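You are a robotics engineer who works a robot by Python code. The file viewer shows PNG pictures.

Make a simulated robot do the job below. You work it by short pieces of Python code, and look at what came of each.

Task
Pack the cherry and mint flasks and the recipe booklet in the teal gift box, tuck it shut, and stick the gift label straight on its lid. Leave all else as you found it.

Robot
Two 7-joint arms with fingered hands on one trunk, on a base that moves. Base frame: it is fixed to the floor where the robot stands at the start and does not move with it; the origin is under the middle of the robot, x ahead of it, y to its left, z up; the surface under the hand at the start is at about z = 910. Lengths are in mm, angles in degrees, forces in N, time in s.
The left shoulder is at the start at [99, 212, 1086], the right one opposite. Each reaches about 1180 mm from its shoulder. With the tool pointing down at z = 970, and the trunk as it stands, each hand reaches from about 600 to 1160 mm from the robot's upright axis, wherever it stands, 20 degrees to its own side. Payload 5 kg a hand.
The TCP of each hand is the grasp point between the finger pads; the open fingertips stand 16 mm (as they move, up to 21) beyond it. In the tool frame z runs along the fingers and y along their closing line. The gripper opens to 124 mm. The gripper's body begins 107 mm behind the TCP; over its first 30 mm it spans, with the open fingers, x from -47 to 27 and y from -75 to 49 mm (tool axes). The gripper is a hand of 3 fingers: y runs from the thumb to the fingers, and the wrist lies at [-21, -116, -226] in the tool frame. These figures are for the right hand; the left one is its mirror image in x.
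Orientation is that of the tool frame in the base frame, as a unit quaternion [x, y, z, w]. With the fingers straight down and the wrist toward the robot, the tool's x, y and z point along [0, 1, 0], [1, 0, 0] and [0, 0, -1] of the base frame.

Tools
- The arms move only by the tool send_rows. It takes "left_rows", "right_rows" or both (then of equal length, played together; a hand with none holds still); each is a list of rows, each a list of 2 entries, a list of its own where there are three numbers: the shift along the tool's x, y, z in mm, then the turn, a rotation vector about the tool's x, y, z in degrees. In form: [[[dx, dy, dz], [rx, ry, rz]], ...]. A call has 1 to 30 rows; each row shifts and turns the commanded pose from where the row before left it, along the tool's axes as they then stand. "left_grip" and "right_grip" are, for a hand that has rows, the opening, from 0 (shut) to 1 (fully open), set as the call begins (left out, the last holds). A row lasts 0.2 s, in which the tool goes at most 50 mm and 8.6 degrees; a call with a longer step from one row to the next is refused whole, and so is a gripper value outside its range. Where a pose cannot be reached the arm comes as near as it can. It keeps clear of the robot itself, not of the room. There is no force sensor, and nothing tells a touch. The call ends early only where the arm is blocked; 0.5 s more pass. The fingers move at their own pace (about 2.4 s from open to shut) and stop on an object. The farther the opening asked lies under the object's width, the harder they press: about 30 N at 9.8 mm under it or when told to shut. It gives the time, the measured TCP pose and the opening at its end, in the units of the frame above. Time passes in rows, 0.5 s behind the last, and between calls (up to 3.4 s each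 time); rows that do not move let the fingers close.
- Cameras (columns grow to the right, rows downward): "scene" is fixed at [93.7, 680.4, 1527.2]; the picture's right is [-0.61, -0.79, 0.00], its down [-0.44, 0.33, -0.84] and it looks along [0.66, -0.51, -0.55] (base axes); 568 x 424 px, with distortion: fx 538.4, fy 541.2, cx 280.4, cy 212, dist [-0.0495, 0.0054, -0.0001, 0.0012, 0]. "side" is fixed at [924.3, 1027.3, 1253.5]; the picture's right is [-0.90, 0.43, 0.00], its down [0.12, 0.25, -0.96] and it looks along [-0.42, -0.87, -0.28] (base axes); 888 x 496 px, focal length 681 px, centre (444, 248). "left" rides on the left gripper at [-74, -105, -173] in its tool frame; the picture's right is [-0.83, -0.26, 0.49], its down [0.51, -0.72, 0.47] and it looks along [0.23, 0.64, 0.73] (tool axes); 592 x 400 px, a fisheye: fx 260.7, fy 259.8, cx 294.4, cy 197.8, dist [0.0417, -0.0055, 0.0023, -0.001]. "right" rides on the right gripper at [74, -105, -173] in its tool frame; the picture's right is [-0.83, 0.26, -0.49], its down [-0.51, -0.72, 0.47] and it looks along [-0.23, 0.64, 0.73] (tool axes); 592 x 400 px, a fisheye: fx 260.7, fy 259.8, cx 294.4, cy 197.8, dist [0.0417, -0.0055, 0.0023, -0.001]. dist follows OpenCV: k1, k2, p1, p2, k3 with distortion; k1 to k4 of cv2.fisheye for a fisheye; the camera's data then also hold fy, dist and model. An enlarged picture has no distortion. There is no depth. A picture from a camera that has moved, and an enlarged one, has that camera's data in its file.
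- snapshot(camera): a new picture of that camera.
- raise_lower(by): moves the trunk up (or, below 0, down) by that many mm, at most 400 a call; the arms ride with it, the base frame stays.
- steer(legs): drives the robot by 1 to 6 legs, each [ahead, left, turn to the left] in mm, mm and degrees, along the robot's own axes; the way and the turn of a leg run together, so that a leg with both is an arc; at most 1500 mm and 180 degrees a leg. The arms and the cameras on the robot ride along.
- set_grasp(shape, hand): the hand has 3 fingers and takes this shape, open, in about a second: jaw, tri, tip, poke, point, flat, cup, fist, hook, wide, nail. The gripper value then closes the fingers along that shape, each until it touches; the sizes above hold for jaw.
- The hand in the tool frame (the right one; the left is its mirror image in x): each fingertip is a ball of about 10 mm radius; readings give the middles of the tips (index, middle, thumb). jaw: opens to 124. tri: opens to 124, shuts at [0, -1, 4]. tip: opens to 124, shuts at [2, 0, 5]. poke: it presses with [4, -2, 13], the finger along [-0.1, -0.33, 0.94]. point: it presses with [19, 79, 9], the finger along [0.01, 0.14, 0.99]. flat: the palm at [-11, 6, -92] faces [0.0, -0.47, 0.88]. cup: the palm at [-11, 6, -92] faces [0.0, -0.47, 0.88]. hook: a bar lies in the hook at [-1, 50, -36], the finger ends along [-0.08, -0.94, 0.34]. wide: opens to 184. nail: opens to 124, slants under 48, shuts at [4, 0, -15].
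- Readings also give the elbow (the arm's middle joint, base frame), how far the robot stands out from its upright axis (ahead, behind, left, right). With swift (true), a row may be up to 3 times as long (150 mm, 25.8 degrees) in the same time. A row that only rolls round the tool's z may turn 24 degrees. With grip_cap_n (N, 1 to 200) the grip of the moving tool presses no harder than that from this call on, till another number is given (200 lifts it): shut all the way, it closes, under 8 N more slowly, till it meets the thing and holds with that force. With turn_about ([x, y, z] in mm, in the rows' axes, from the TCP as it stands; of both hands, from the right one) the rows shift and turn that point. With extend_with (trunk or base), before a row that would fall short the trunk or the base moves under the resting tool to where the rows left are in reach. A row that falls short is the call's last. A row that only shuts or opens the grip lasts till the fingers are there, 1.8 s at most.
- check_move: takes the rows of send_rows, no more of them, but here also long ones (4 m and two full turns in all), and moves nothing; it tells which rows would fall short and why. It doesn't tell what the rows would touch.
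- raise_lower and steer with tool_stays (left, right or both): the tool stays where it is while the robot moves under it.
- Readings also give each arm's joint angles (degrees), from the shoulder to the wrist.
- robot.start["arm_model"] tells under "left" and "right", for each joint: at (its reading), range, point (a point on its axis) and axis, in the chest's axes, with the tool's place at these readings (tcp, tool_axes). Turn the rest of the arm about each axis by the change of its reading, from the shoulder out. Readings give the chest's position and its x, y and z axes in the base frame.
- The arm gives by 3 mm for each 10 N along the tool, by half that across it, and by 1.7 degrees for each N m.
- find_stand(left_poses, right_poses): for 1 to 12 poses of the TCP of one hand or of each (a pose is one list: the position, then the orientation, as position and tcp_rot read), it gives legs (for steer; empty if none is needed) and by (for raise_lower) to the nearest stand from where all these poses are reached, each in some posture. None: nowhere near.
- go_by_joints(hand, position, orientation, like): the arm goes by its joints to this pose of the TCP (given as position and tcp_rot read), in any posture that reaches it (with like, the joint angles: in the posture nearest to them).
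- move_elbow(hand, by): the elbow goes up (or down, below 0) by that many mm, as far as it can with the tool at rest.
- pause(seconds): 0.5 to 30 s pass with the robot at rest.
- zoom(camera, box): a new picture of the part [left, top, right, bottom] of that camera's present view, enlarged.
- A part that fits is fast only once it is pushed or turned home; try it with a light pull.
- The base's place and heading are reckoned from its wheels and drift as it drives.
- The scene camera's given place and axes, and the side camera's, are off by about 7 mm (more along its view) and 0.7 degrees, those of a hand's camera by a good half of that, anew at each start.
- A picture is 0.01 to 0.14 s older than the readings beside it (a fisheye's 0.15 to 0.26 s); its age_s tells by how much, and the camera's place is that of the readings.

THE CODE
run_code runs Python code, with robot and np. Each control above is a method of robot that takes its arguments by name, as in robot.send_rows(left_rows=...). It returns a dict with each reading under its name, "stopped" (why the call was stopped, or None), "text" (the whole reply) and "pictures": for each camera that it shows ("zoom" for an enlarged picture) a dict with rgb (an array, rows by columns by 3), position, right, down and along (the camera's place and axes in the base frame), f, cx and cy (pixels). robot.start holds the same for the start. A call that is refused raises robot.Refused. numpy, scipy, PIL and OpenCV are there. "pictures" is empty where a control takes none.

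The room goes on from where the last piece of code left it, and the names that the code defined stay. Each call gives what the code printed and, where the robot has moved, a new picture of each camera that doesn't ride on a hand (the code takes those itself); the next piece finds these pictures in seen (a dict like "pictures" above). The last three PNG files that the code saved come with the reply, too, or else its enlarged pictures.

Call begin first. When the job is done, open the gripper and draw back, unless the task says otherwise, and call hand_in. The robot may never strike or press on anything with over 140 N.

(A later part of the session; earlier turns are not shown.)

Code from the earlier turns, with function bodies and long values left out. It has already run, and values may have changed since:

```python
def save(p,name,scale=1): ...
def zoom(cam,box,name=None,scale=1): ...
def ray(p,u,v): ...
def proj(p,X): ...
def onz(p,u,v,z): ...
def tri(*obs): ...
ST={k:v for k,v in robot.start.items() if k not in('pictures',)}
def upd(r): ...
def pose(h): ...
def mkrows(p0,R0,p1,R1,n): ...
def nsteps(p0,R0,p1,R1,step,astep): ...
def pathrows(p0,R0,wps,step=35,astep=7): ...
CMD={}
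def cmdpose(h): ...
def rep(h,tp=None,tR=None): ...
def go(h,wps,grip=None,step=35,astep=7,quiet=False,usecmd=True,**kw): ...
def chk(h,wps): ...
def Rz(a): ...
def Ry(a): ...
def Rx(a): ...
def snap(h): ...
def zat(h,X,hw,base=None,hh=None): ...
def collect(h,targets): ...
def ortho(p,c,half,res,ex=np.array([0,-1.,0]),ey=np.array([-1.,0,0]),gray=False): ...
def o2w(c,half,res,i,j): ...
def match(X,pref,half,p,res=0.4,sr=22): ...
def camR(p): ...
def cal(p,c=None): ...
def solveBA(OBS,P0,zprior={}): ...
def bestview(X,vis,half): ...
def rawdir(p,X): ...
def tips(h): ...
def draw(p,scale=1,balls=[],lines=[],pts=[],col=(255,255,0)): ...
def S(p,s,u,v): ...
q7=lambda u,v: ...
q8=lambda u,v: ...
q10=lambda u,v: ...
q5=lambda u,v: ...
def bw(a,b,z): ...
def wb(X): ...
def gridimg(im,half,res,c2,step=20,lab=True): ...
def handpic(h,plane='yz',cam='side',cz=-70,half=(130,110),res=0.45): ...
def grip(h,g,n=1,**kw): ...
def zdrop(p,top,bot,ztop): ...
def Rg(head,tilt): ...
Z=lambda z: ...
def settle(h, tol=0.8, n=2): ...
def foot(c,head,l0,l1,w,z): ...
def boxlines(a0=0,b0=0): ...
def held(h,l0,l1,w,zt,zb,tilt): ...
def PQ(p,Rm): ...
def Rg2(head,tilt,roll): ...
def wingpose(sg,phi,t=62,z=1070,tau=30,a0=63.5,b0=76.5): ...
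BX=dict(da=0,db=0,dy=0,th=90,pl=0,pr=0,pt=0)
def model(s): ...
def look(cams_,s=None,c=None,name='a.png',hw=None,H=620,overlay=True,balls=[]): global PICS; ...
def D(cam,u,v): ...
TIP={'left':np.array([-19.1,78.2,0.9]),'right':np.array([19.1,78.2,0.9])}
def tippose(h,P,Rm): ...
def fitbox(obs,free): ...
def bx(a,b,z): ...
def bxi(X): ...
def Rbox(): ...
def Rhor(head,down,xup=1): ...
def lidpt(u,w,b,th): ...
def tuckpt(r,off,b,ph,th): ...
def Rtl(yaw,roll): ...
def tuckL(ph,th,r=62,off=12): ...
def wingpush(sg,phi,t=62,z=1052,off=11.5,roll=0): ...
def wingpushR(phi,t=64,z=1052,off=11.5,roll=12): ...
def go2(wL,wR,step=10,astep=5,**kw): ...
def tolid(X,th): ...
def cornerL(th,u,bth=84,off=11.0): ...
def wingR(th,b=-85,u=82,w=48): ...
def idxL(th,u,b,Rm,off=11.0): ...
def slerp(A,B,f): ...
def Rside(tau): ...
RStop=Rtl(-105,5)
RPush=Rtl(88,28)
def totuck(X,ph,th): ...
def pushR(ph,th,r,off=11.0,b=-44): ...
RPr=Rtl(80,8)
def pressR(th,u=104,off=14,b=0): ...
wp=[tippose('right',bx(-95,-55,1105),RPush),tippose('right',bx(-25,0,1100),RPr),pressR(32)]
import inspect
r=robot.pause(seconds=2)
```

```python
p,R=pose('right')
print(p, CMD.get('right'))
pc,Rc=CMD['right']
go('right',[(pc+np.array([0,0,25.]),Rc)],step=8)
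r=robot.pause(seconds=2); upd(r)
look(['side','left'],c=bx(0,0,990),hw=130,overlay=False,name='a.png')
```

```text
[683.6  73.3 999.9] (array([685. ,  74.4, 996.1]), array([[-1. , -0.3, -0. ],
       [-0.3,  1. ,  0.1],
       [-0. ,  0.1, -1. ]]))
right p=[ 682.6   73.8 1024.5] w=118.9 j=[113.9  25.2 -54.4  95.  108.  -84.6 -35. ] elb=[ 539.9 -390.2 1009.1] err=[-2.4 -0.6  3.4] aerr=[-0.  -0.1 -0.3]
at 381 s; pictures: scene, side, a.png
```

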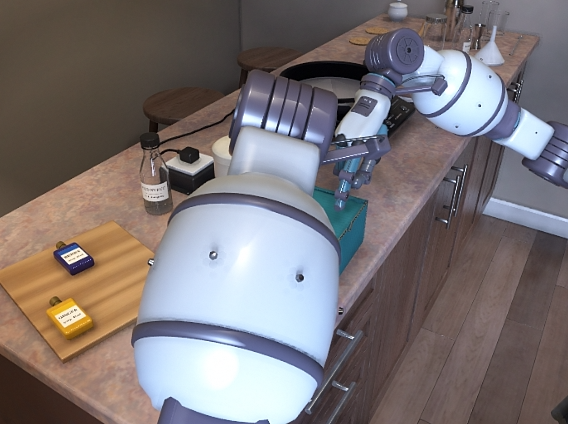

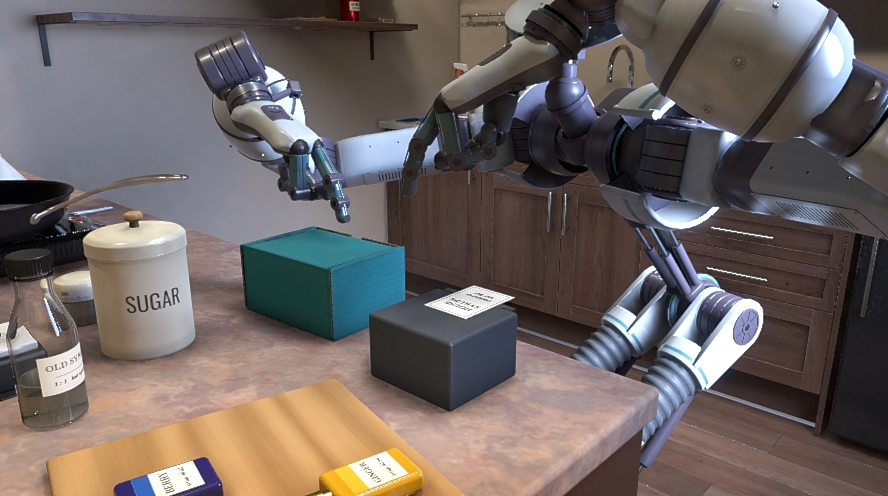

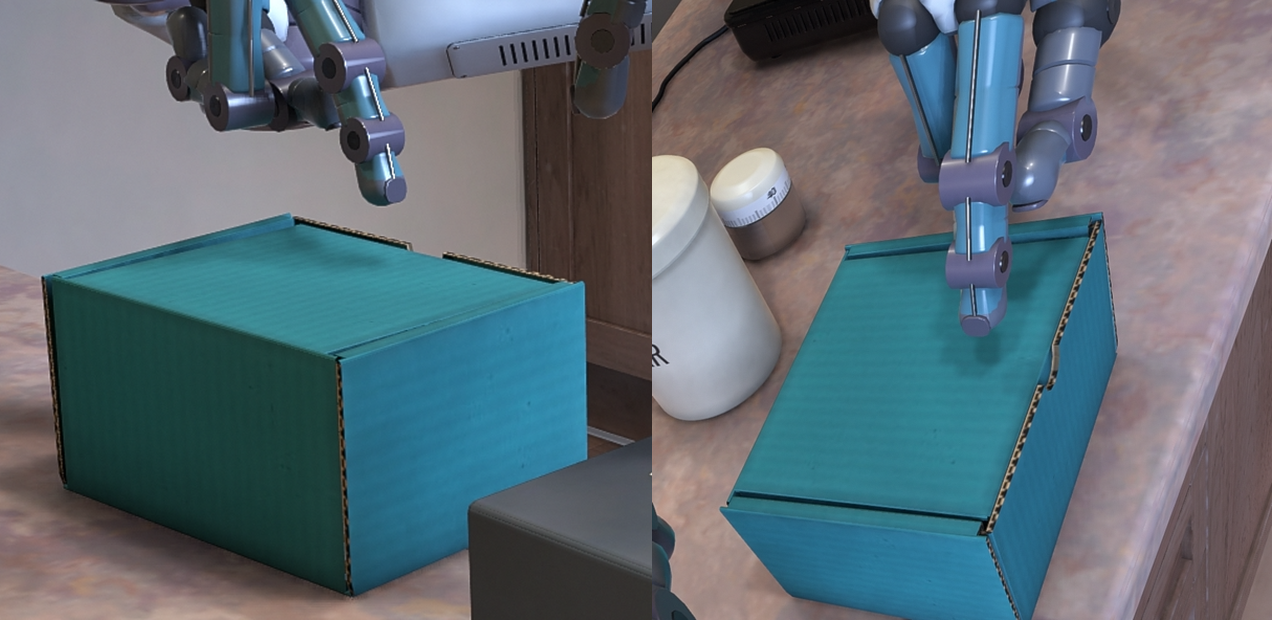

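```python
pc,Rc=CMD['right']
go('right',[(pc+np.array([0,-20,70.]),Rc)],step=25)
look(['side','left','right'],c=np.array([570,392,978.]),hw=75,overlay=False,name='a.png',H=520)
ps=zat('side',np.array([560,385,975.]),45)
save(ps,'b.png',1)
```

```text
right p=[ 685.6   52.8 1095.1] w=118.9 j=[119.   25.  -51.8  92.1 111.8 -88.8 -33.5] elb=[ 542.7 -389.  1051.8] err=[ 0.6 -1.6  4. ] aerr=[-0.  -0.1 -0.3]
at 383 s; pictures: scene, side, a.png, b.png
```

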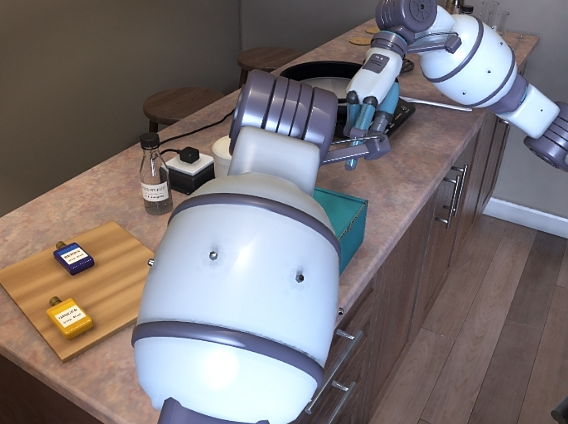

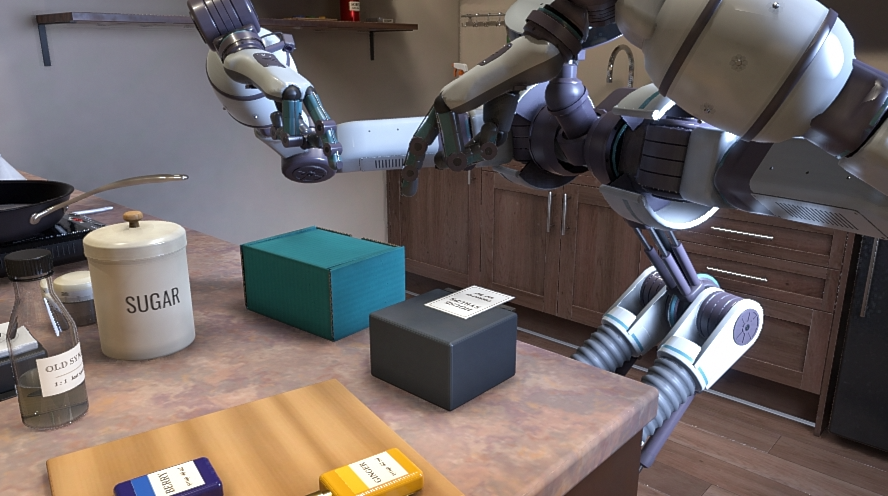

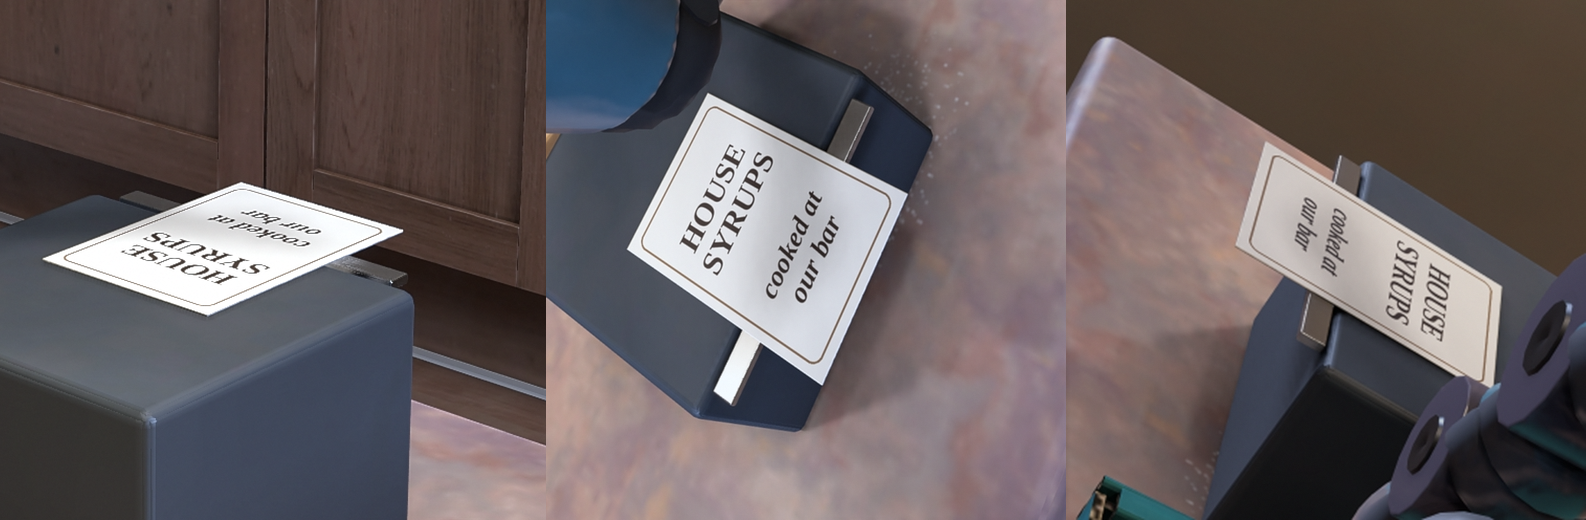

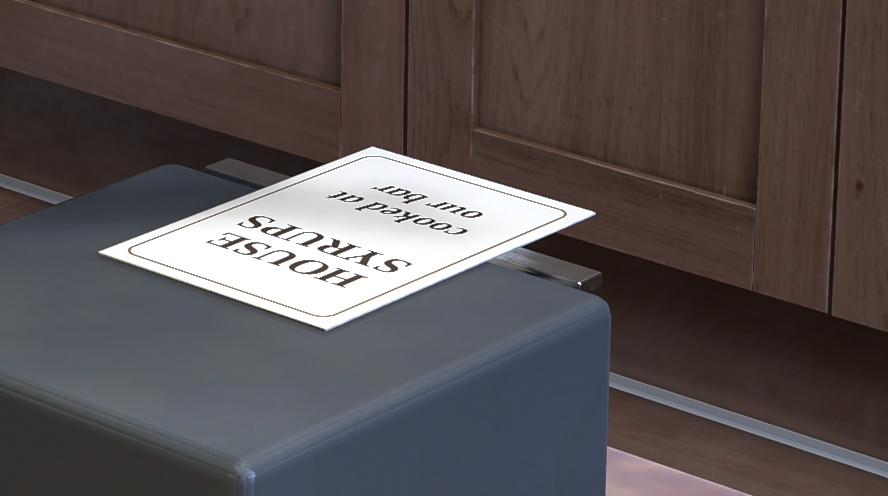

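```python
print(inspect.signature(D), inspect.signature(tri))
obs={'FL':[('side',213,316),('left',628,248)],
     'FR':[('side',43,258),('left',708,93),('right',1495,387)],
     'NR':[('side',240,182),('left',908,193),('right',1236,245)],
     'NL':[('side',403,230),('left',823,385),('right',1267,142)]}
obs['FL'].append(('right',1502,286))
for k,v in obs.items():
    try:
        print(k, tri([D(*o) for o in v]))
    except Exception as e:
        print(k,'err',e, D(*v[0]))
        break
am=robot.start['arm_model']
for h in ['left','right']:
    print(h, am[h].keys() if isinstance(am[h],dict) else type(am[h]))
print(am['left'])
```

```text
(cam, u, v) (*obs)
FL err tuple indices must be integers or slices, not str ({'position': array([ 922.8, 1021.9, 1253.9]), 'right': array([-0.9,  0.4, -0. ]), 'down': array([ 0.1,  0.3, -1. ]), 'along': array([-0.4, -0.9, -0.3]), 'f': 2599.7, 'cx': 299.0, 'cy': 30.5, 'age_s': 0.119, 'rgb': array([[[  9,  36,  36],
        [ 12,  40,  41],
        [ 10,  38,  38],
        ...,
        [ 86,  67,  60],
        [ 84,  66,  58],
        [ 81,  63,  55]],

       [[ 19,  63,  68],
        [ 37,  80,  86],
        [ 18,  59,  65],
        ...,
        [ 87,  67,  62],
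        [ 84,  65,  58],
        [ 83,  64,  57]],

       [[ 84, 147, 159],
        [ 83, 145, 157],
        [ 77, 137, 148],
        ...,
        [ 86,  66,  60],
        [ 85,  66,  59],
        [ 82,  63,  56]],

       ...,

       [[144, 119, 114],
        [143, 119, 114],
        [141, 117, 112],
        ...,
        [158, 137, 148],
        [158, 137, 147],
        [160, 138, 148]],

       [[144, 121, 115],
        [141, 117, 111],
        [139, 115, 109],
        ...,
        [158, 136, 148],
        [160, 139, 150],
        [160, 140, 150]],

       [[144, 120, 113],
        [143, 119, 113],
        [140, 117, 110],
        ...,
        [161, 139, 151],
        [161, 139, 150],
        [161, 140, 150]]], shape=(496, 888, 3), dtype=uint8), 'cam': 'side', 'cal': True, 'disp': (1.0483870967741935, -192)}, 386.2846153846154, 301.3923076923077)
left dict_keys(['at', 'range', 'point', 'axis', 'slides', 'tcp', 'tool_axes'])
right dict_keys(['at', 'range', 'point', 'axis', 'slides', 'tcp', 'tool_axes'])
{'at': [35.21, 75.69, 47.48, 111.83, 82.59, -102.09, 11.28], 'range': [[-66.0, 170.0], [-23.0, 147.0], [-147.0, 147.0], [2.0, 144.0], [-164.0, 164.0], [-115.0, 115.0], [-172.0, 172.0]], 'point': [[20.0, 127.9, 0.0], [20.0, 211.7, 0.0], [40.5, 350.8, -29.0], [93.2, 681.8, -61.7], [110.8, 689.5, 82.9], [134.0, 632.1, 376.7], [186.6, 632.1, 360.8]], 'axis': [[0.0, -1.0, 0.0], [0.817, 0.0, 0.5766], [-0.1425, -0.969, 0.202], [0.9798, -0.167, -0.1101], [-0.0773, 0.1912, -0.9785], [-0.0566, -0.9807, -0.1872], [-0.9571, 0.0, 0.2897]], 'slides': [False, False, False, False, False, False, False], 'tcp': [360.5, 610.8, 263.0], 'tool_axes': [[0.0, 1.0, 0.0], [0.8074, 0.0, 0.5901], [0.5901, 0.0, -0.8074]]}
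at 383 s; pictures: none, as the robot has not moved
```

```python
LC={}
for k,v in obs.items():
    res=tri(*[D(*o) for o in v])
    print(k,res)
    LC[k]=res[0] if isinstance(res,tuple) else res
bar={'BLn':[('side',405,273),('left',731,405),('right',1357,166)],
     'BRn':[('side',135,191),('left',873,108),('right',1298,337)],
     'BRf':[('side',121,195),('left',853,100),('right',1324,345)],
     'BLf':[('side',391,279),('left',714,392),('right',1340,156)]}
for k,v in bar.items():
    res=tri(*[D(*o) for o in v]); print(k,res); LC[k]=res[0] if isinstance(res,tuple) else res
```

```text
FL (array([609.9, 437.1, 982.9]), array([1. , 1.1, 0.8]))
FR (array([631.4, 381.5, 984.5]), array([1.7, 1. , 2. ]))
NR (array([553.1, 349.9, 983.2]), array([0.6, 0.2, 0.6]))
NL (array([531.3, 405.8, 982.9]), array([0.4, 0.5, 0.7]))
BLn (array([549.3, 434.3, 981.9]), array([0.9, 2.7, 3. ]))
BRn (array([582.8, 339.9, 981.2]), array([0.6, 0.6, 0.1]))
BRf (array([589.3, 343.3, 982.4]), array([0.4, 0.4, 0.3]))
BLf (array([550.3, 433.5, 982.4]), array([2.4, 2.8, 4. ]))
at 383 s; pictures: none, as the robot has not moved
```

```python
from scipy.spatial.transform import Rotation as Rot
LH=21.8
NE=np.array([542.2,377.9,983.0])
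def lf(a,b,z=0):
    c,s=np.cos(np.radians(LH)),np.sin(np.radians(LH))
    return NE+np.array([a*c-b*s,a*s+b*c,z])
def Rpin(head,pitch,yup=1):
    c,s=np.cos(np.radians(head)),np.sin(np.radians(head))
    cp,sp=np.cos(np.radians(pitch)),np.sin(np.radians(pitch))
    z=np.array([c*cp,s*cp,-sp]); y=np.array([c*sp,s*sp,cp])*yup
    return np.column_stack([np.cross(y,z),y,z])
print(PQ(lf(0,0),Rpin(LH,0)))
for h in ['left','right']:
  for yup in [1,-1]:
    ps=[PQ(lf(-50,0),Rpin(LH,0,yup)),PQ(lf(4,0),Rpin(LH,0,yup)),PQ(lf(-20,0,70),Rpin(LH,0,yup)),PQ(bx(-35,0,1080),Rpin(25.3,25,yup)),PQ(bx(-35,0,1030),Rpin(25.3,25,yup)),PQ(bx(-85,0,1060),Rpin(25.3,25,yup))]
    try:
        r=robot.find_stand(**{h+'_poses':ps})
        print(h,yup,r['text'])
    except Exception as e: print(h,yup,'err',e)
```

```text
[542.2, 377.9, 983.0, 0.39643163485327615, 0.5855270778431675, 0.5855270778431675, 0.39643163485327615]
left 1 legs: []
by: 200.0
left -1 legs: [[-150.0, -75.0, 0.0]]
by: 0.0
right 1 legs: [[0.0, -75.0, 0.0]]
by: 0.0
right -1 legs: []
by: 0.0
at 383 s; pictures: scene, side
```

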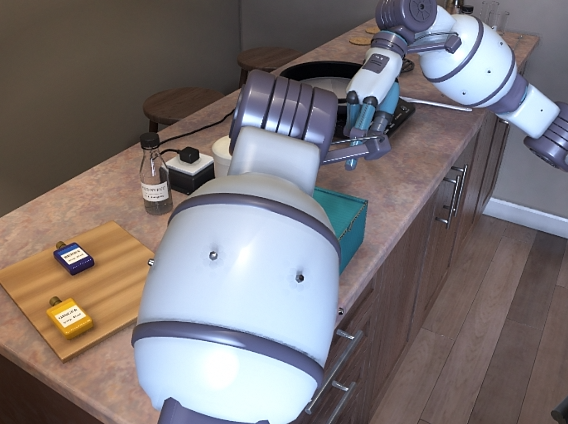

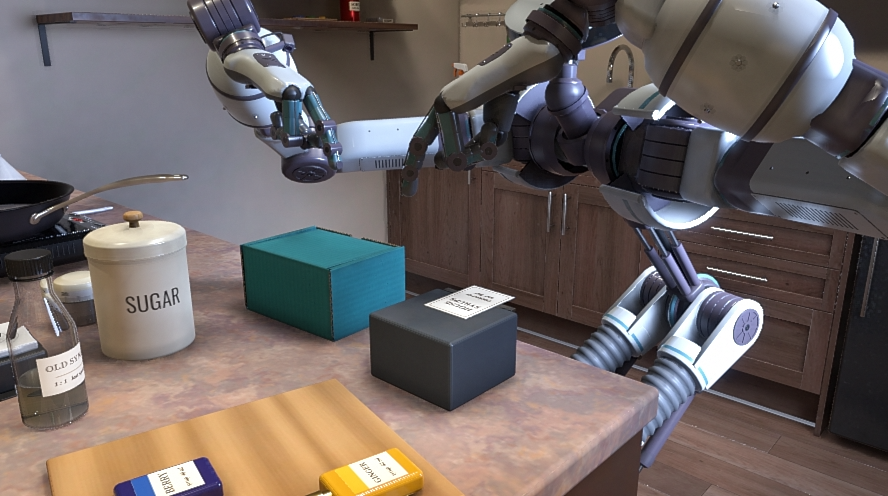

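```python
from scipy.optimize import least_squares
def fk(h,q,cp,cR):
    m=am[h]; Rm=np.eye(3); t=np.zeros(3); pts=[]
    for i in range(7):
        ax=np.array(m['axis'][i]); ax=ax/np.linalg.norm(ax); pt=np.array(m['point'][i])
        pts.append(cp+cR@(Rm@pt+t))
        Ri=Rot.from_rotvec(ax*np.radians(q[i]-m['at'][i])).as_matrix()
        t=Rm@(pt-Ri@pt)+t; Rm=Rm@Ri
    return cp+cR@(Rm@np.array(m['tcp'])+t), cR@Rm@np.array(m['tool_axes']).T, pts
r=robot.pause(seconds=0.5); upd(r)
print([k for k in r.keys()])
CP=np.array(r['chest position']); CR=np.array(r['chest axes']).T
for h in ['left','right']:
    p,R,pts=fk(h,r[h+'_joint angles'],CP,CR)
    print(p,pose(h)[0],np.degrees(Rot.from_matrix(R.T@pose(h)[1]).magnitude()),pts[3],pts[5])
def iks(h,p,R,cp,cR,n=25,seed=0,q0=None):
    rng=np.random.default_rng(seed); lo,hi=np.array(am[h]['range']).T; out=[]
    for k in range(n):
        s=rng.uniform(lo+5,hi-5) if q0 is None else np.clip(q0,lo+.1,hi-.1)
        def f(q):
            pp,RR,_=fk(h,q,cp,cR)
            return np.r_[(pp-p),Rot.from_matrix(RR.T@R).as_rotvec()*300,(q-s)*0.002]
        res=least_squares(f,s,bounds=(lo,hi),max_nfev=40)
        if np.linalg.norm(res.fun[:6])<1.5:
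            q=res.x; out.append((np.minimum(q-lo,hi-q).min(),q,fk(h,q,cp,cR)[2]))
    return sorted(out,key=lambda o:-o[0])
import time
t0=time.time()
for h in ['left','right']:
  for yup in [1,-1]:
    for back in [0,200]:
        o=iks(h,lf(-30,0),Rpin(LH,0,yup),CP-np.array([back,0,0]),CR,n=8)
        print(h,yup,back,len(o))
        for m_,q,pts in o[:3]: print('   ',round(m_),q.round(0),'elb',pts[3].round(0),'wr',pts[5].round(0))
print(time.time()-t0)
```

```text
['stopped', 'text', 'time', 'left_position', 'left_tcp_rot', 'left_grip_width', 'left_shape', 'left_fingertips', 'left_joint angles', 'left_elbow', 'right_position', 'right_tcp_rot', 'right_grip_width', 'right_shape', 'right_fingertips', 'right_joint angles', 'right_elbow', 'trunk travel left (down, up)', 'robot x, y, heading', 'stands out', 'chest position', 'chest axes', 'pictures']
[ 551.8  354.8 1101.7] [ 551.6  355.8 1100.6] 0.10794290334429309 [ 170.9  684.9 1112.4] [ 449.1  414.6 1326.6]
[ 683.5   53.7 1094.4] [ 685.5   52.9 1095. ] 0.1729510933820949 [ 543.7 -388.7 1051.8] [ 741.7  -81.3 1302. ]
left 1 0 0
left 1 200 2
    15 [ 37.   5.  11. 129. -74. -12.  70.] elb [-60. 256. 610.] wr [297. 303. 867.]
    15 [ 39.  47. -16. 129. -74. -56.  92.] elb [-50. 553. 753.] wr [297. 303. 867.]
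left -1 0 0
left -1 200 5
    9 [ -13.  116.   45.  135. -137.   77.  101.] elb [  94.  628. 1221.] wr [ 313.  263. 1099.]
    9 [  80.   58.  -34.  135. -151.  102.   67.] elb [106. 609. 914.] wr [ 313.  263. 1099.]
    9 [  78.   56.  -31.  135.   27. -103. -115.] elb [108. 599. 895.] wr [ 313.  263. 1099.]
right 1 0 3
    19 [  84.   -4.  -92.  114.  105.   81. -103.] elb [ 449. -146.  765.] wr [313. 263. 867.]
    9 [  39.  -14.  -63.  114. -107.  -31.   78.] elb [137. -67. 630.] wr [313. 263. 867.]
    9 [  38.  -14.  -63.  114. -108.  -31.   78.] elb [132. -65. 630.] wr [313. 263. 867.]
right 1 200 2
    22 [ 85.  -1. -77.  96. 104.  61. -88.] elb [ 263. -167.  776.] wr [313. 263. 867.]
    6 [  55.  -17.  -48.   96. -107.  -25.   94.] elb [ 67. -46. 668.] wr [313. 263. 867.]
right -1 0 1
    5 [ 160.  -18. -103.  116. -120.   79.  123.] elb [ 475.  -34. 1325.] wr [ 297.  303. 1099.]
right -1 200 4
    16 [ 119.   -6.  -82.   99. -148.   89.   78.] elb [ 368. -129. 1031.] wr [ 297.  303. 1099.]
    5 [ 165.  -15. -120.   99. -118.   51.  114.] elb [ 261.  -55. 1358.] wr [ 297.  303. 1099.]
    0 [  79.  -23.  -51.   99.   -9.  -99. -147.] elb [208.   1. 787.] wr [ 297.  303. 1099.]
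9.688537359237671
at 383 s; pictures: scene, side
```

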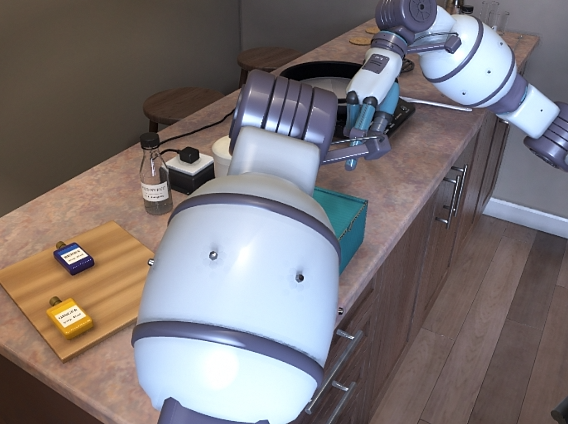

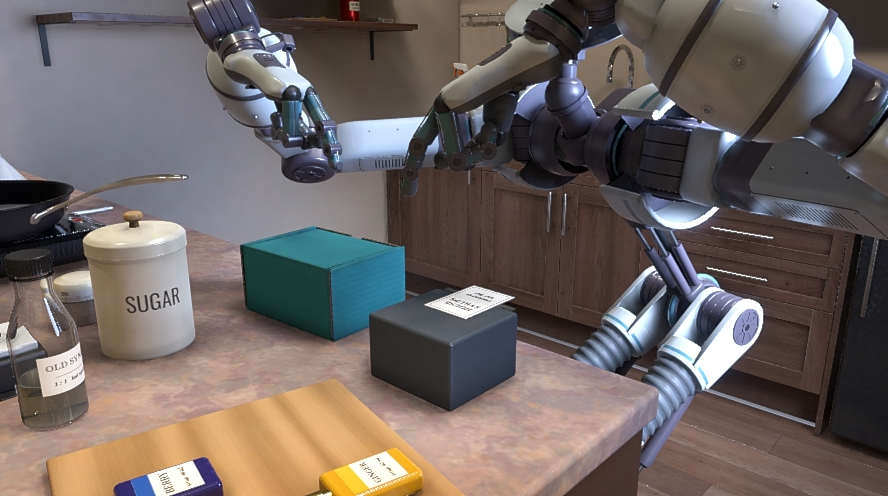

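```python
r=robot.set_grasp(shape='jaw',hand='left'); upd(r); CMD.pop('left',None)
from PIL import Image
import cv2
ims=[]
for g in [0.2,0.0]:
    grip('left',g,n=12,grip_cap_n=10)
    p,R=pose('left'); print(ST['left_grip_width'],ST['left_fingertips'])
    ps=zat('side',p-R[:,2]*55,120,hh=110)
    # ortho in the tool's y-z plane
    c=p-R[:,2]*55
    im=ortho(ps,c,110,0.33,ex=R[:,1],ey=R[:,2])
    im=np.ascontiguousarray(im)
    n=im.shape[0]
    for yy in range(-100,101,20):
        u=int((yy+110)/220*n); cv2.line(im,(u,0),(u,n),(255,255,0),1) if yy%40==0 else None; cv2.putText(im,str(yy),(u+2,12),0,0.4,(255,255,0),1)
    for zz in range(-160,56,20):
        v=int((zz+55+110)/220*n); cv2.line(im,(0,v),(n,v),(255,255,0),1) if zz%40==0 else None; cv2.putText(im,str(zz),(2,v-2),0,0.4,(255,255,0),1)
    ims.append(im)
Image.fromarray(np.hstack(ims).astype(np.uint8)).save('a.png')
```

```text
left w 25.4 [[-8.6, 22.8, 5.7], [14.3, 22.8, 4.7], [-0.2, -23.3, 4.0]] None
25.4 [[-8.6, 22.8, 5.7], [14.3, 22.8, 4.7], [-0.2, -23.3, 4.0]]
Traceback (most recent call last):
  File "code103", line 12, in <module>
    im=np.ascontiguousarray(im)
ValueError: setting an array element with a sequence. The requested array has an inhomogeneous shape after 3 dimensions. The detected shape was (2, 667, 667) + inhomogeneous part.
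at 388 s; pictures: scene, side, 777_zoom.png
```

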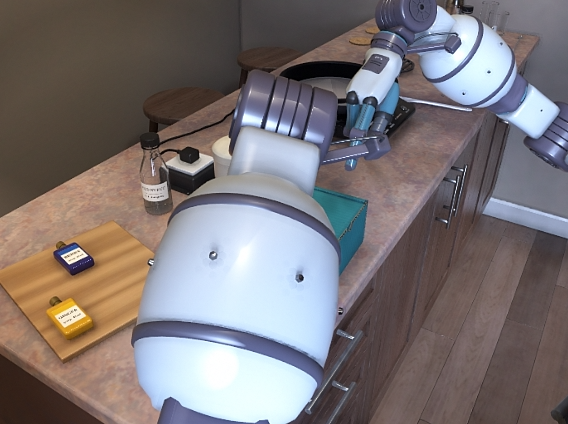

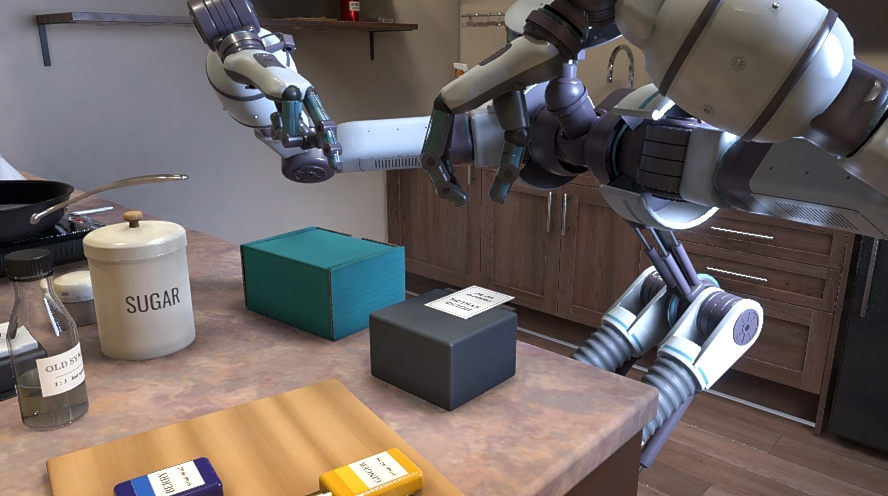

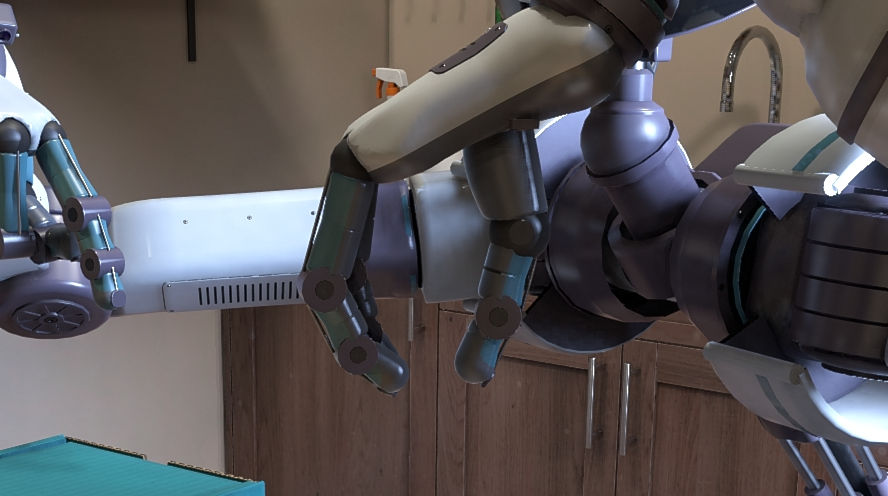

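```python
ims=[]
def handside(h='left',cam='side'):
    p,R=pose(h)
    c=p-R[:,2]*35
    ps=zat(cam,c,90,hh=80)
    im=ortho(ps,c,80,0.25,ex=-R[:,1],ey=R[:,2])[0]
    im=np.ascontiguousarray(np.clip(im,0,255).astype(np.uint8))
    n=im.shape[0]
    for yy in range(-80,81,20):
        u=int((-yy+80)/160*n); cv2.line(im,(u,0),(u,n),(255,255,0),1); cv2.putText(im,str(yy),(u+2,12),0,0.4,(255,255,0),1)
    for zz in range(-100,46,20):
        v=int((zz+35+80)/160*n); cv2.line(im,(0,v),(n,v),(255,255,0),1); cv2.putText(im,str(zz),(2,v-2),0,0.4,(255,255,0),1)
    return im
ims.append(handside())
grip('left',0.0,n=6,grip_cap_n=10); print(ST['left_grip_width'],ST['left_fingertips'])
ims.append(handside())
Image.fromarray(np.hstack(ims)).save('a.png')
```

```text
left w 0.1 [[-8.3, 5.9, 5.4], [16.3, 1.7, 3.4], [0.2, -6.7, 3.5]] None
0.1 [[-8.3, 5.9, 5.4], [16.3, 1.7, 3.4], [0.2, -6.7, 3.5]]
at 390 s; pictures: scene, side, a.png
```

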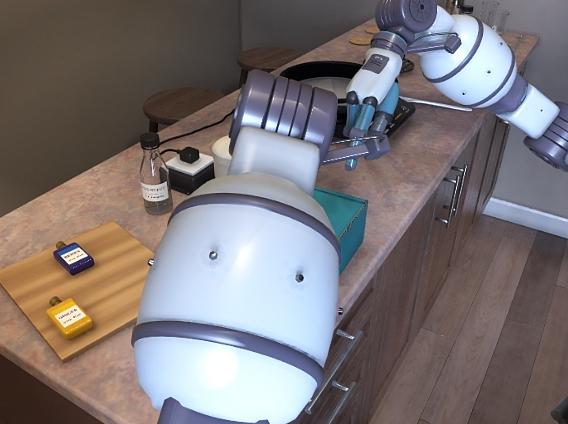

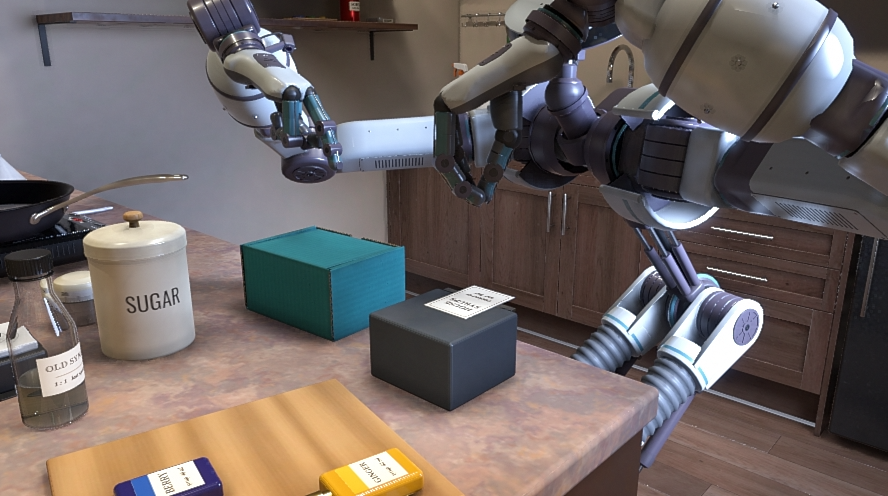

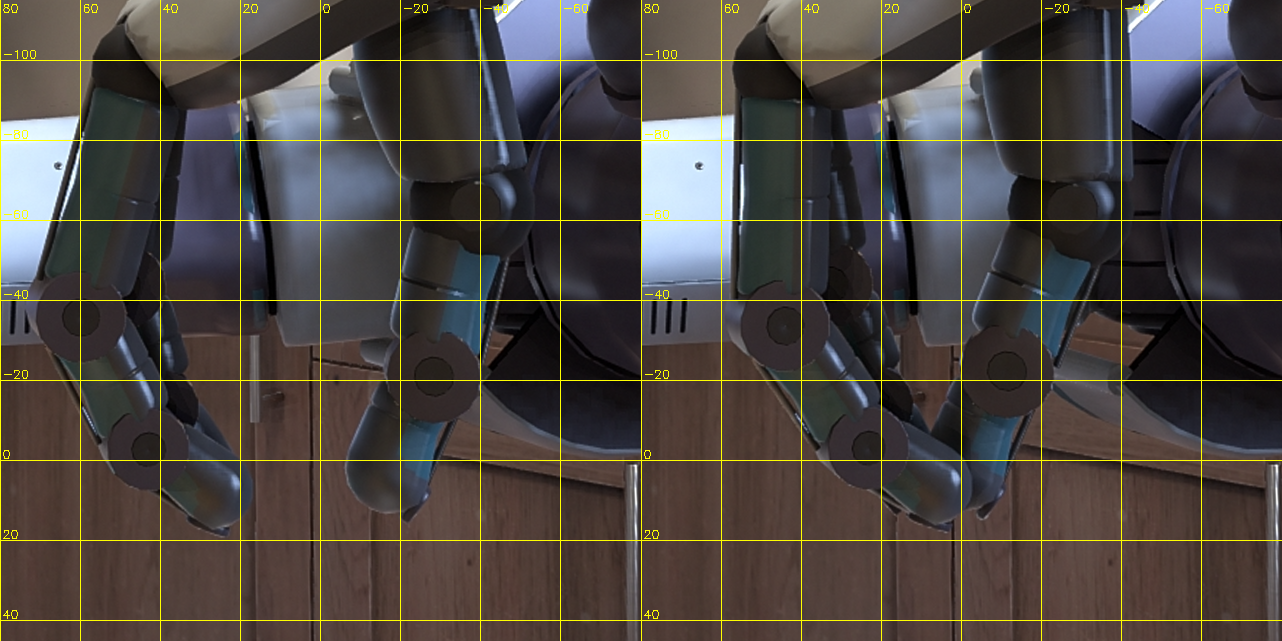

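```python
grip('left',0.25,n=3)
r=robot.raise_lower(by=200); upd(r); CMD.clear()
print(r['text'])
CP=np.array(r['chest position']); CR=np.array(r['chest axes']).T
for nm,(p,R) in {'pre':(lf(-40,0),Rpin(LH,0)),'pick':(lf(4,0),Rpin(LH,0)),'lift':(lf(-10,0,80),Rpin(LH,10)),'place':(bx(-35,0,1030),Rpin(25.3,25)),'back':(bx(-100,0,1060),Rpin(25.3,25))}.items():
    o=iks('left',p,R,CP,CR,n=14)
    print(nm,len(o))
    for m_,q,pts in o[:5]: print('   ',round(m_),q.round(0),'elb',pts[3].round(0),'wr',pts[5].round(0))
```

```text
left w 29.6 [[-7.8, 26.0, 5.5], [16.3, 25.0, 4.7], [-1.4, -26.3, 3.5]] None
time: 395.1
left_position: [551.6, 355.6, 1301.3]
left_tcp_rot: [0.817, 0.577, -0.002, 0.001]
left_grip_width: 29.6
left_shape: jaw
left_fingertips: [[-7.8, 26.0, 5.5], [16.3, 25.0, 4.7], [-1.4, -26.3, 3.5]]
left_joint angles: [91.9, 75.3, -30.4, 123.3, 90.9, -92.3, 25.7]
left_elbow: [202.0, 670.7, 1264.4]
right_position: [683.9, 53.8, 1292.0]
right_tcp_rot: [-0.132, 0.989, 0.069, -0.007]
right_grip_width: 118.9
right_shape: point
right_fingertips: [[19.0, 76.1, 0.3], [-12.9, -8.6, -69.0], [22.3, 36.2, -33.0]]
right_joint angles: [98.5, 15.0, -36.7, 85.2, 99.5, -101.8, -34.8]
right_elbow: [521.2, -315.4, 1194.2]
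trunk travel left (down, up): [-475.0, 88.0]
robot x, y, heading: [1.7, -1.4, -0.1]
stands out: [799.0, 260.0, 761.0, 406.0]
chest position: [42.1, 1.6, 1293.1]
chest axes: [[0.9204, -0.0001, -0.3909], [0.0001, 1.0, 0.0], [0.3909, 0.0, 0.9204]]
pre 7
    18 [ -4.  46. -19. 126.  74.  72. -64.] elb [-63. 550. 967.] wr [288. 299. 867.]
    18 [  -9.   20.    0.  126. -126.  -46.  131.] elb [-148.  375.  885.] wr [288. 299. 867.]
    18 [  -8.    5.    9.  126. -146.  -35.  149.] elb [-154.  261.  859.] wr [288. 299. 867.]
    12 [  34.   68.  -70.  126.  -92. -103.  112.] elb [ 113.  645. 1082.] wr [288. 299. 867.]
    3 [  56.   69.  -95.  126.  -88. -112.  112.] elb [ 168.  648. 1113.] wr [288. 299. 867.]
pick 7
    22 [ -2.   5.  10. 122.  34.  32. -31.] elb [-111.  265.  840.] wr [329. 315. 867.]
    22 [  -4.   15.    5.  122. -131.  -39.  136.] elb [-114.  337.  856.] wr [329. 315. 867.]
    22 [  -3.    8.    9.  122. -141.  -34.  145.] elb [-113.  286.  844.] wr [329. 315. 867.]
    18 [ 31.  67. -61. 122. -89. -97. 115.] elb [ 109.  641. 1073.] wr [329. 315. 867.]
    6 [   5.  -17.   26.  122.  158.  -30. -161.] elb [-51.  89. 835.] wr [329. 315. 867.]
lift 7
    5 [  3. -15.  23. 139. -75.   7.  73.] elb [-66. 107. 835.] wr [300. 304. 988.]
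    5 [  1.  -8.  19. 139.  30.   2. -30.] elb [-88. 158. 833.] wr [300. 304. 988.]
    5 [ -3.   5.  12. 139. -94. -16.  98.] elb [-116.  264.  842.] wr [300. 304. 988.]
    5 [ 34.  76. -60. 139. -74. -96. 107.] elb [ 107.  670. 1146.] wr [300. 304. 988.]
    5 [   1.   -7.   19.  139. -135.   -3.  134.] elb [-90. 163. 833.] wr [300. 304. 988.]
place 7
    16 [ 21.   6. -26. 128. -75. -55.  57.] elb [ 77. 250. 807.] wr [ 415.   59. 1020.]
    16 [ 41.  30. -51. 128. -65. -85.  69.] elb [214. 430. 886.] wr [ 415.   59. 1020.]
    4 [  73.   41.  -87.  128.  -51. -111.   85.] elb [ 358.  498. 1040.] wr [ 415.   59. 1020.]
    2 [ 12. -21. -11. 128. -79. -25.  47.] elb [ 10.  37. 842.] wr [ 415.   59. 1020.]
    1 [ 78.  41. -92. 128. 132. 114. -92.] elb [ 377.  498. 1065.] wr [ 415.   59. 1020.]
back 7
    9 [ 41.  28. -56. 135. -70. -91.  62.] elb [213. 413. 876.] wr [ 357.   32. 1050.]
    9 [ 32.  22. -47. 135. -73. -80.  58.] elb [154. 365. 840.] wr [ 357.   32. 1050.]
    7 [  59.   36.  -74.  135.  118.  108. -110.] elb [310. 463. 961.] wr [ 357.   31. 1050.]
    3 [  6. -20. -19. 135. -83. -29.  45.] elb [-38.  39. 849.] wr [ 357.   32. 1050.]
    2 [  65.   37.  -81.  135.  -60. -113.   73.] elb [338. 470. 989.] wr [ 357.   32. 1050.]
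at 395 s; pictures: scene, side
```

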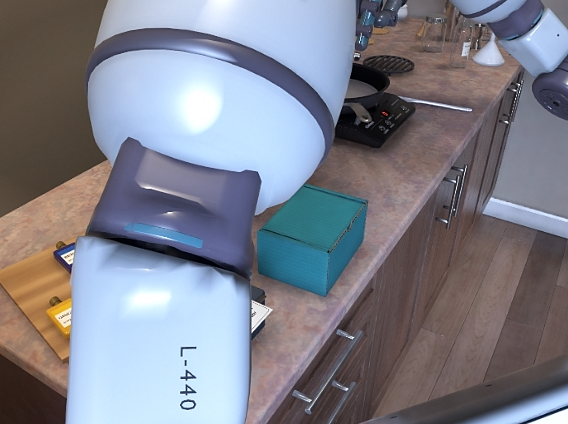

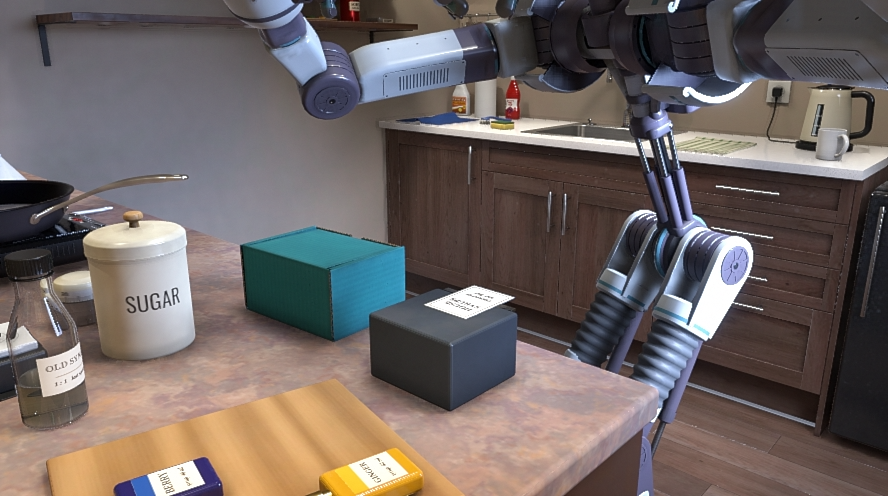

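```python
r=robot.raise_lower(by=60); upd(r); CMD.clear()
CP=np.array(r['chest position']); CR=np.array(r['chest axes']).T
print(CP,r['left_joint angles'],r['right_joint angles'],pose('left')[0],pose('right')[0])
q0=np.array(r['left_joint angles'])
P1=np.array([680,330,1180.]); R1=Rpin(LH,25)
o=iks('left',P1,R1,CP,CR,n=20)
for m_,q,pts in o: print('   ',round(m_),q.round(0),'elb',pts[3].round(0),'wr',pts[5].round(0))
```

```text
[  11.3    0.2 1353.6] [77.2, 68.2, -23.5, 120.0, 85.7, -97.5, 24.0] [88.1, 11.0, -32.2, 79.7, 94.3, -105.8, -38.6] [ 551.3  354.3 1360.4] [ 684.3   53.1 1350.4]
    13 [  98.   66. -110.  131.  -31.  -94.  107.] elb [ 255.  634. 1312.] wr [ 437.  256. 1170.]
    13 [ 19.  21.  -5. 131. -38. -49.  45.] elb [104. 378. 905.] wr [ 437.  256. 1170.]
    13 [ 84.  67. -95. 131. -33. -91. 102.] elb [ 238.  638. 1273.] wr [ 437.  256. 1170.]
    13 [ 42.  60. -46. 131. -39. -79.  85.] elb [ 178.  613. 1130.] wr [ 437.  256. 1170.]
    13 [ 62.  66. -69. 131. 144.  86. -86.] elb [ 208.  634. 1205.] wr [ 437.  256. 1170.]
    13 [  19.    5.    4.  131.  150.   39. -155.] elb [105. 259. 877.] wr [ 437.  256. 1170.]
    13 [  21.   33.  -13.  131.  139.   57. -122.] elb [114. 464. 949.] wr [ 437.  256. 1170.]
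    4 [ 23. -19.  18. 131.  -3. -31. -19.] elb [137.  66. 904.] wr [ 437.  256. 1170.]
at 396 s; pictures: scene, side
```

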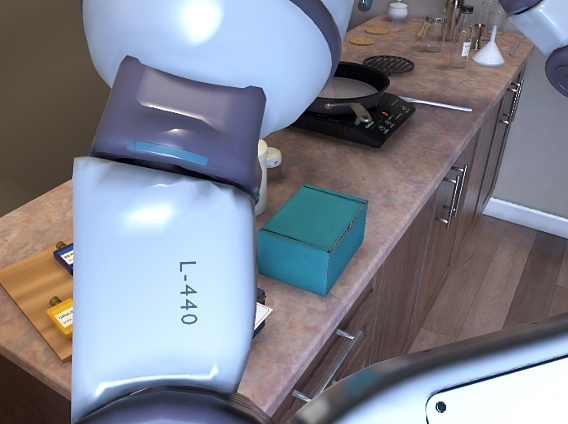

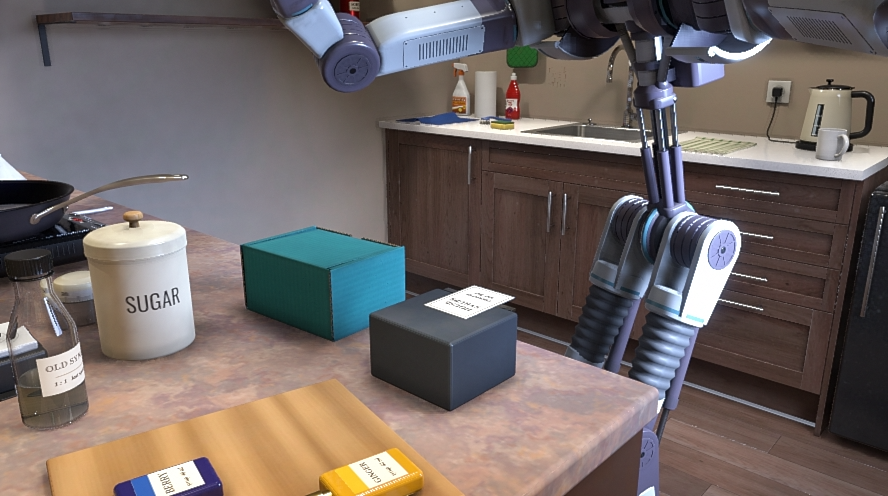

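```python
W=[(np.array([680,360,1250.]),Rpin(LH,40)),(np.array([640,370,1150.]),Rpin(LH,20)),(lf(-45,0,90),Rpin(LH,5)),(lf(-55,0,0),Rpin(LH,0)),(lf(4,0,0),Rpin(LH,0)),(lf(0,0,70),Rpin(LH,5)),(bx(-45,0,1070),Rpin(25.3,20)),(bx(-35,0,1030),Rpin(25.3,25))]
print(chk('left',W))
```

```text
every row is in reach
left fingertips at the last pose, as now bent (base frame): [[670.0, 149.0, 1053.0], [660.0, 170.0, 1053.0], [647.0, 146.0, 1007.0]]
{'stopped': None, 'text': 'every row is in reach\nleft fingertips at the last pose, as now bent (base frame): [[670.0, 149.0, 1053.0], [660.0, 170.0, 1053.0], [647.0, 146.0, 1007.0]]', 'every row is in reach': '', 'left fingertips at the last pose, as now bent (base frame)': [[670.0, 149.0, 1053.0], [660.0, 170.0, 1053.0], [647.0, 146.0, 1007.0]], 'pictures': {}}
at 396 s; pictures: scene, side
```

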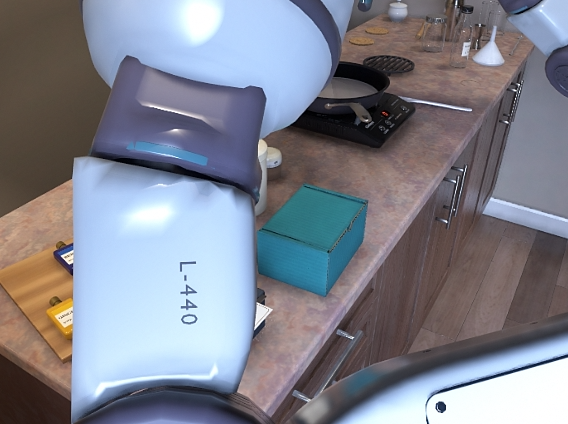

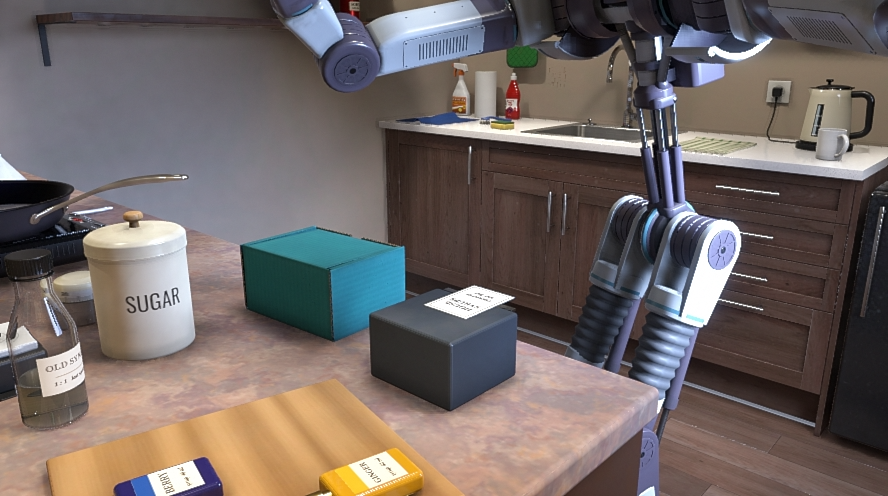

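```python
go('left',W[:3],step=30,astep=6)
print(ST['left_elbow'])
```

```text
left p=[ 501.6  364.  1076.6] w=29.6 j=[  7.2  65.1 -43.9 129.9 -87.3 -89.  109.2] elb=[  29.2  634.  1125. ] err=[1.2 2.8 3.6] aerr=[ 0.1 -0.1 -0.2]
[29.2, 634.0, 1125.0]
at 402 s; pictures: scene, side
```

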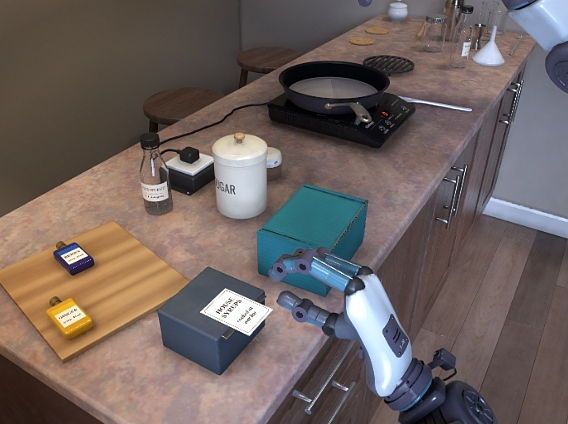

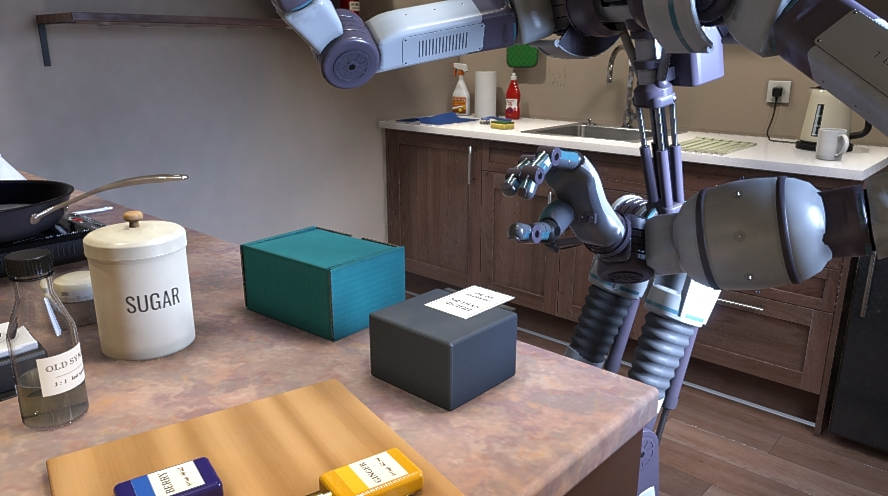

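```python
def goto(h,p,R,tol=0.7,**kw):
    go(h,[(p,R)],quiet=True,**kw)
    for k in range(2):
        pm,Rm=pose(h); e=p-pm; ea=np.degrees(Rot.from_matrix(R@Rm.T).magnitude())
        if np.linalg.norm(e)<tol and ea<0.4: break
        if np.linalg.norm(e)>8: print('large err',e); break
        CMD.pop(h,None); go(h,[(p,R)],quiet=True)
    pm,Rm=pose(h); print(h,'at',pm,'err',pm-p,np.degrees(Rot.from_matrix(Rm@R.T).as_rotvec()), ST[h+'_joint angles'])
CMD.pop('left',None)
goto('left',lf(-35,0,0),Rpin(LH,0),step=20)
print(tips('left'))
look(['side','scene','left'],c=lf(-5,0,0),hw=70,overlay=False,name='a.png',H=520,balls=list(tips('left')))
```

```text
left at [509.8 365.1 980.8] err [ 0.1  0.2 -2.2] [0.2 0.1 0.1] [8.3, 56.3, -47.7, 114.1, -98.0, -90.6, 118.0]
[[ 517.8  359.8 1006.8]
 [ 508.1  381.9 1005.8]
 [ 513.5  365.2  954.5]]
Traceback (most recent call last):
  File "code109", line 12, in <module>
    look(['side','scene','left'],c=lf(-5,0,0),hw=70,overlay=False,name='a.png',H=520,balls=list(tips('left')))
    ~~~~^^^^^^^^^^^^^^^^^^^^^^^^^^^^^^^^^^^^^^^^^^^^^^^^^^^^^^^^^^^^^^^^^^^^^^^^^^^^^^^^^^^^^^^^^^^^^^^^^^^^^^
  File "code49", line 25, in look
    sc=H/p['rgb'].shape[0];im=draw(p,sc,lines=list(model(s).values()) if overlay else [],balls=balls);off=0
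                              ~~~~^^^^^^^^^^^^^^^^^^^^^^^^^^^^^^^^^^^^^^^^^^^^^^^^^^^^^^^^^^^^^^^^^^^
  File "code13", line 9, in draw
    for X,r in balls:
        ^^^
ValueError: too many values to unpack (expected 2)
at 405 s; pictures: scene, side, 798_zoom.png
```

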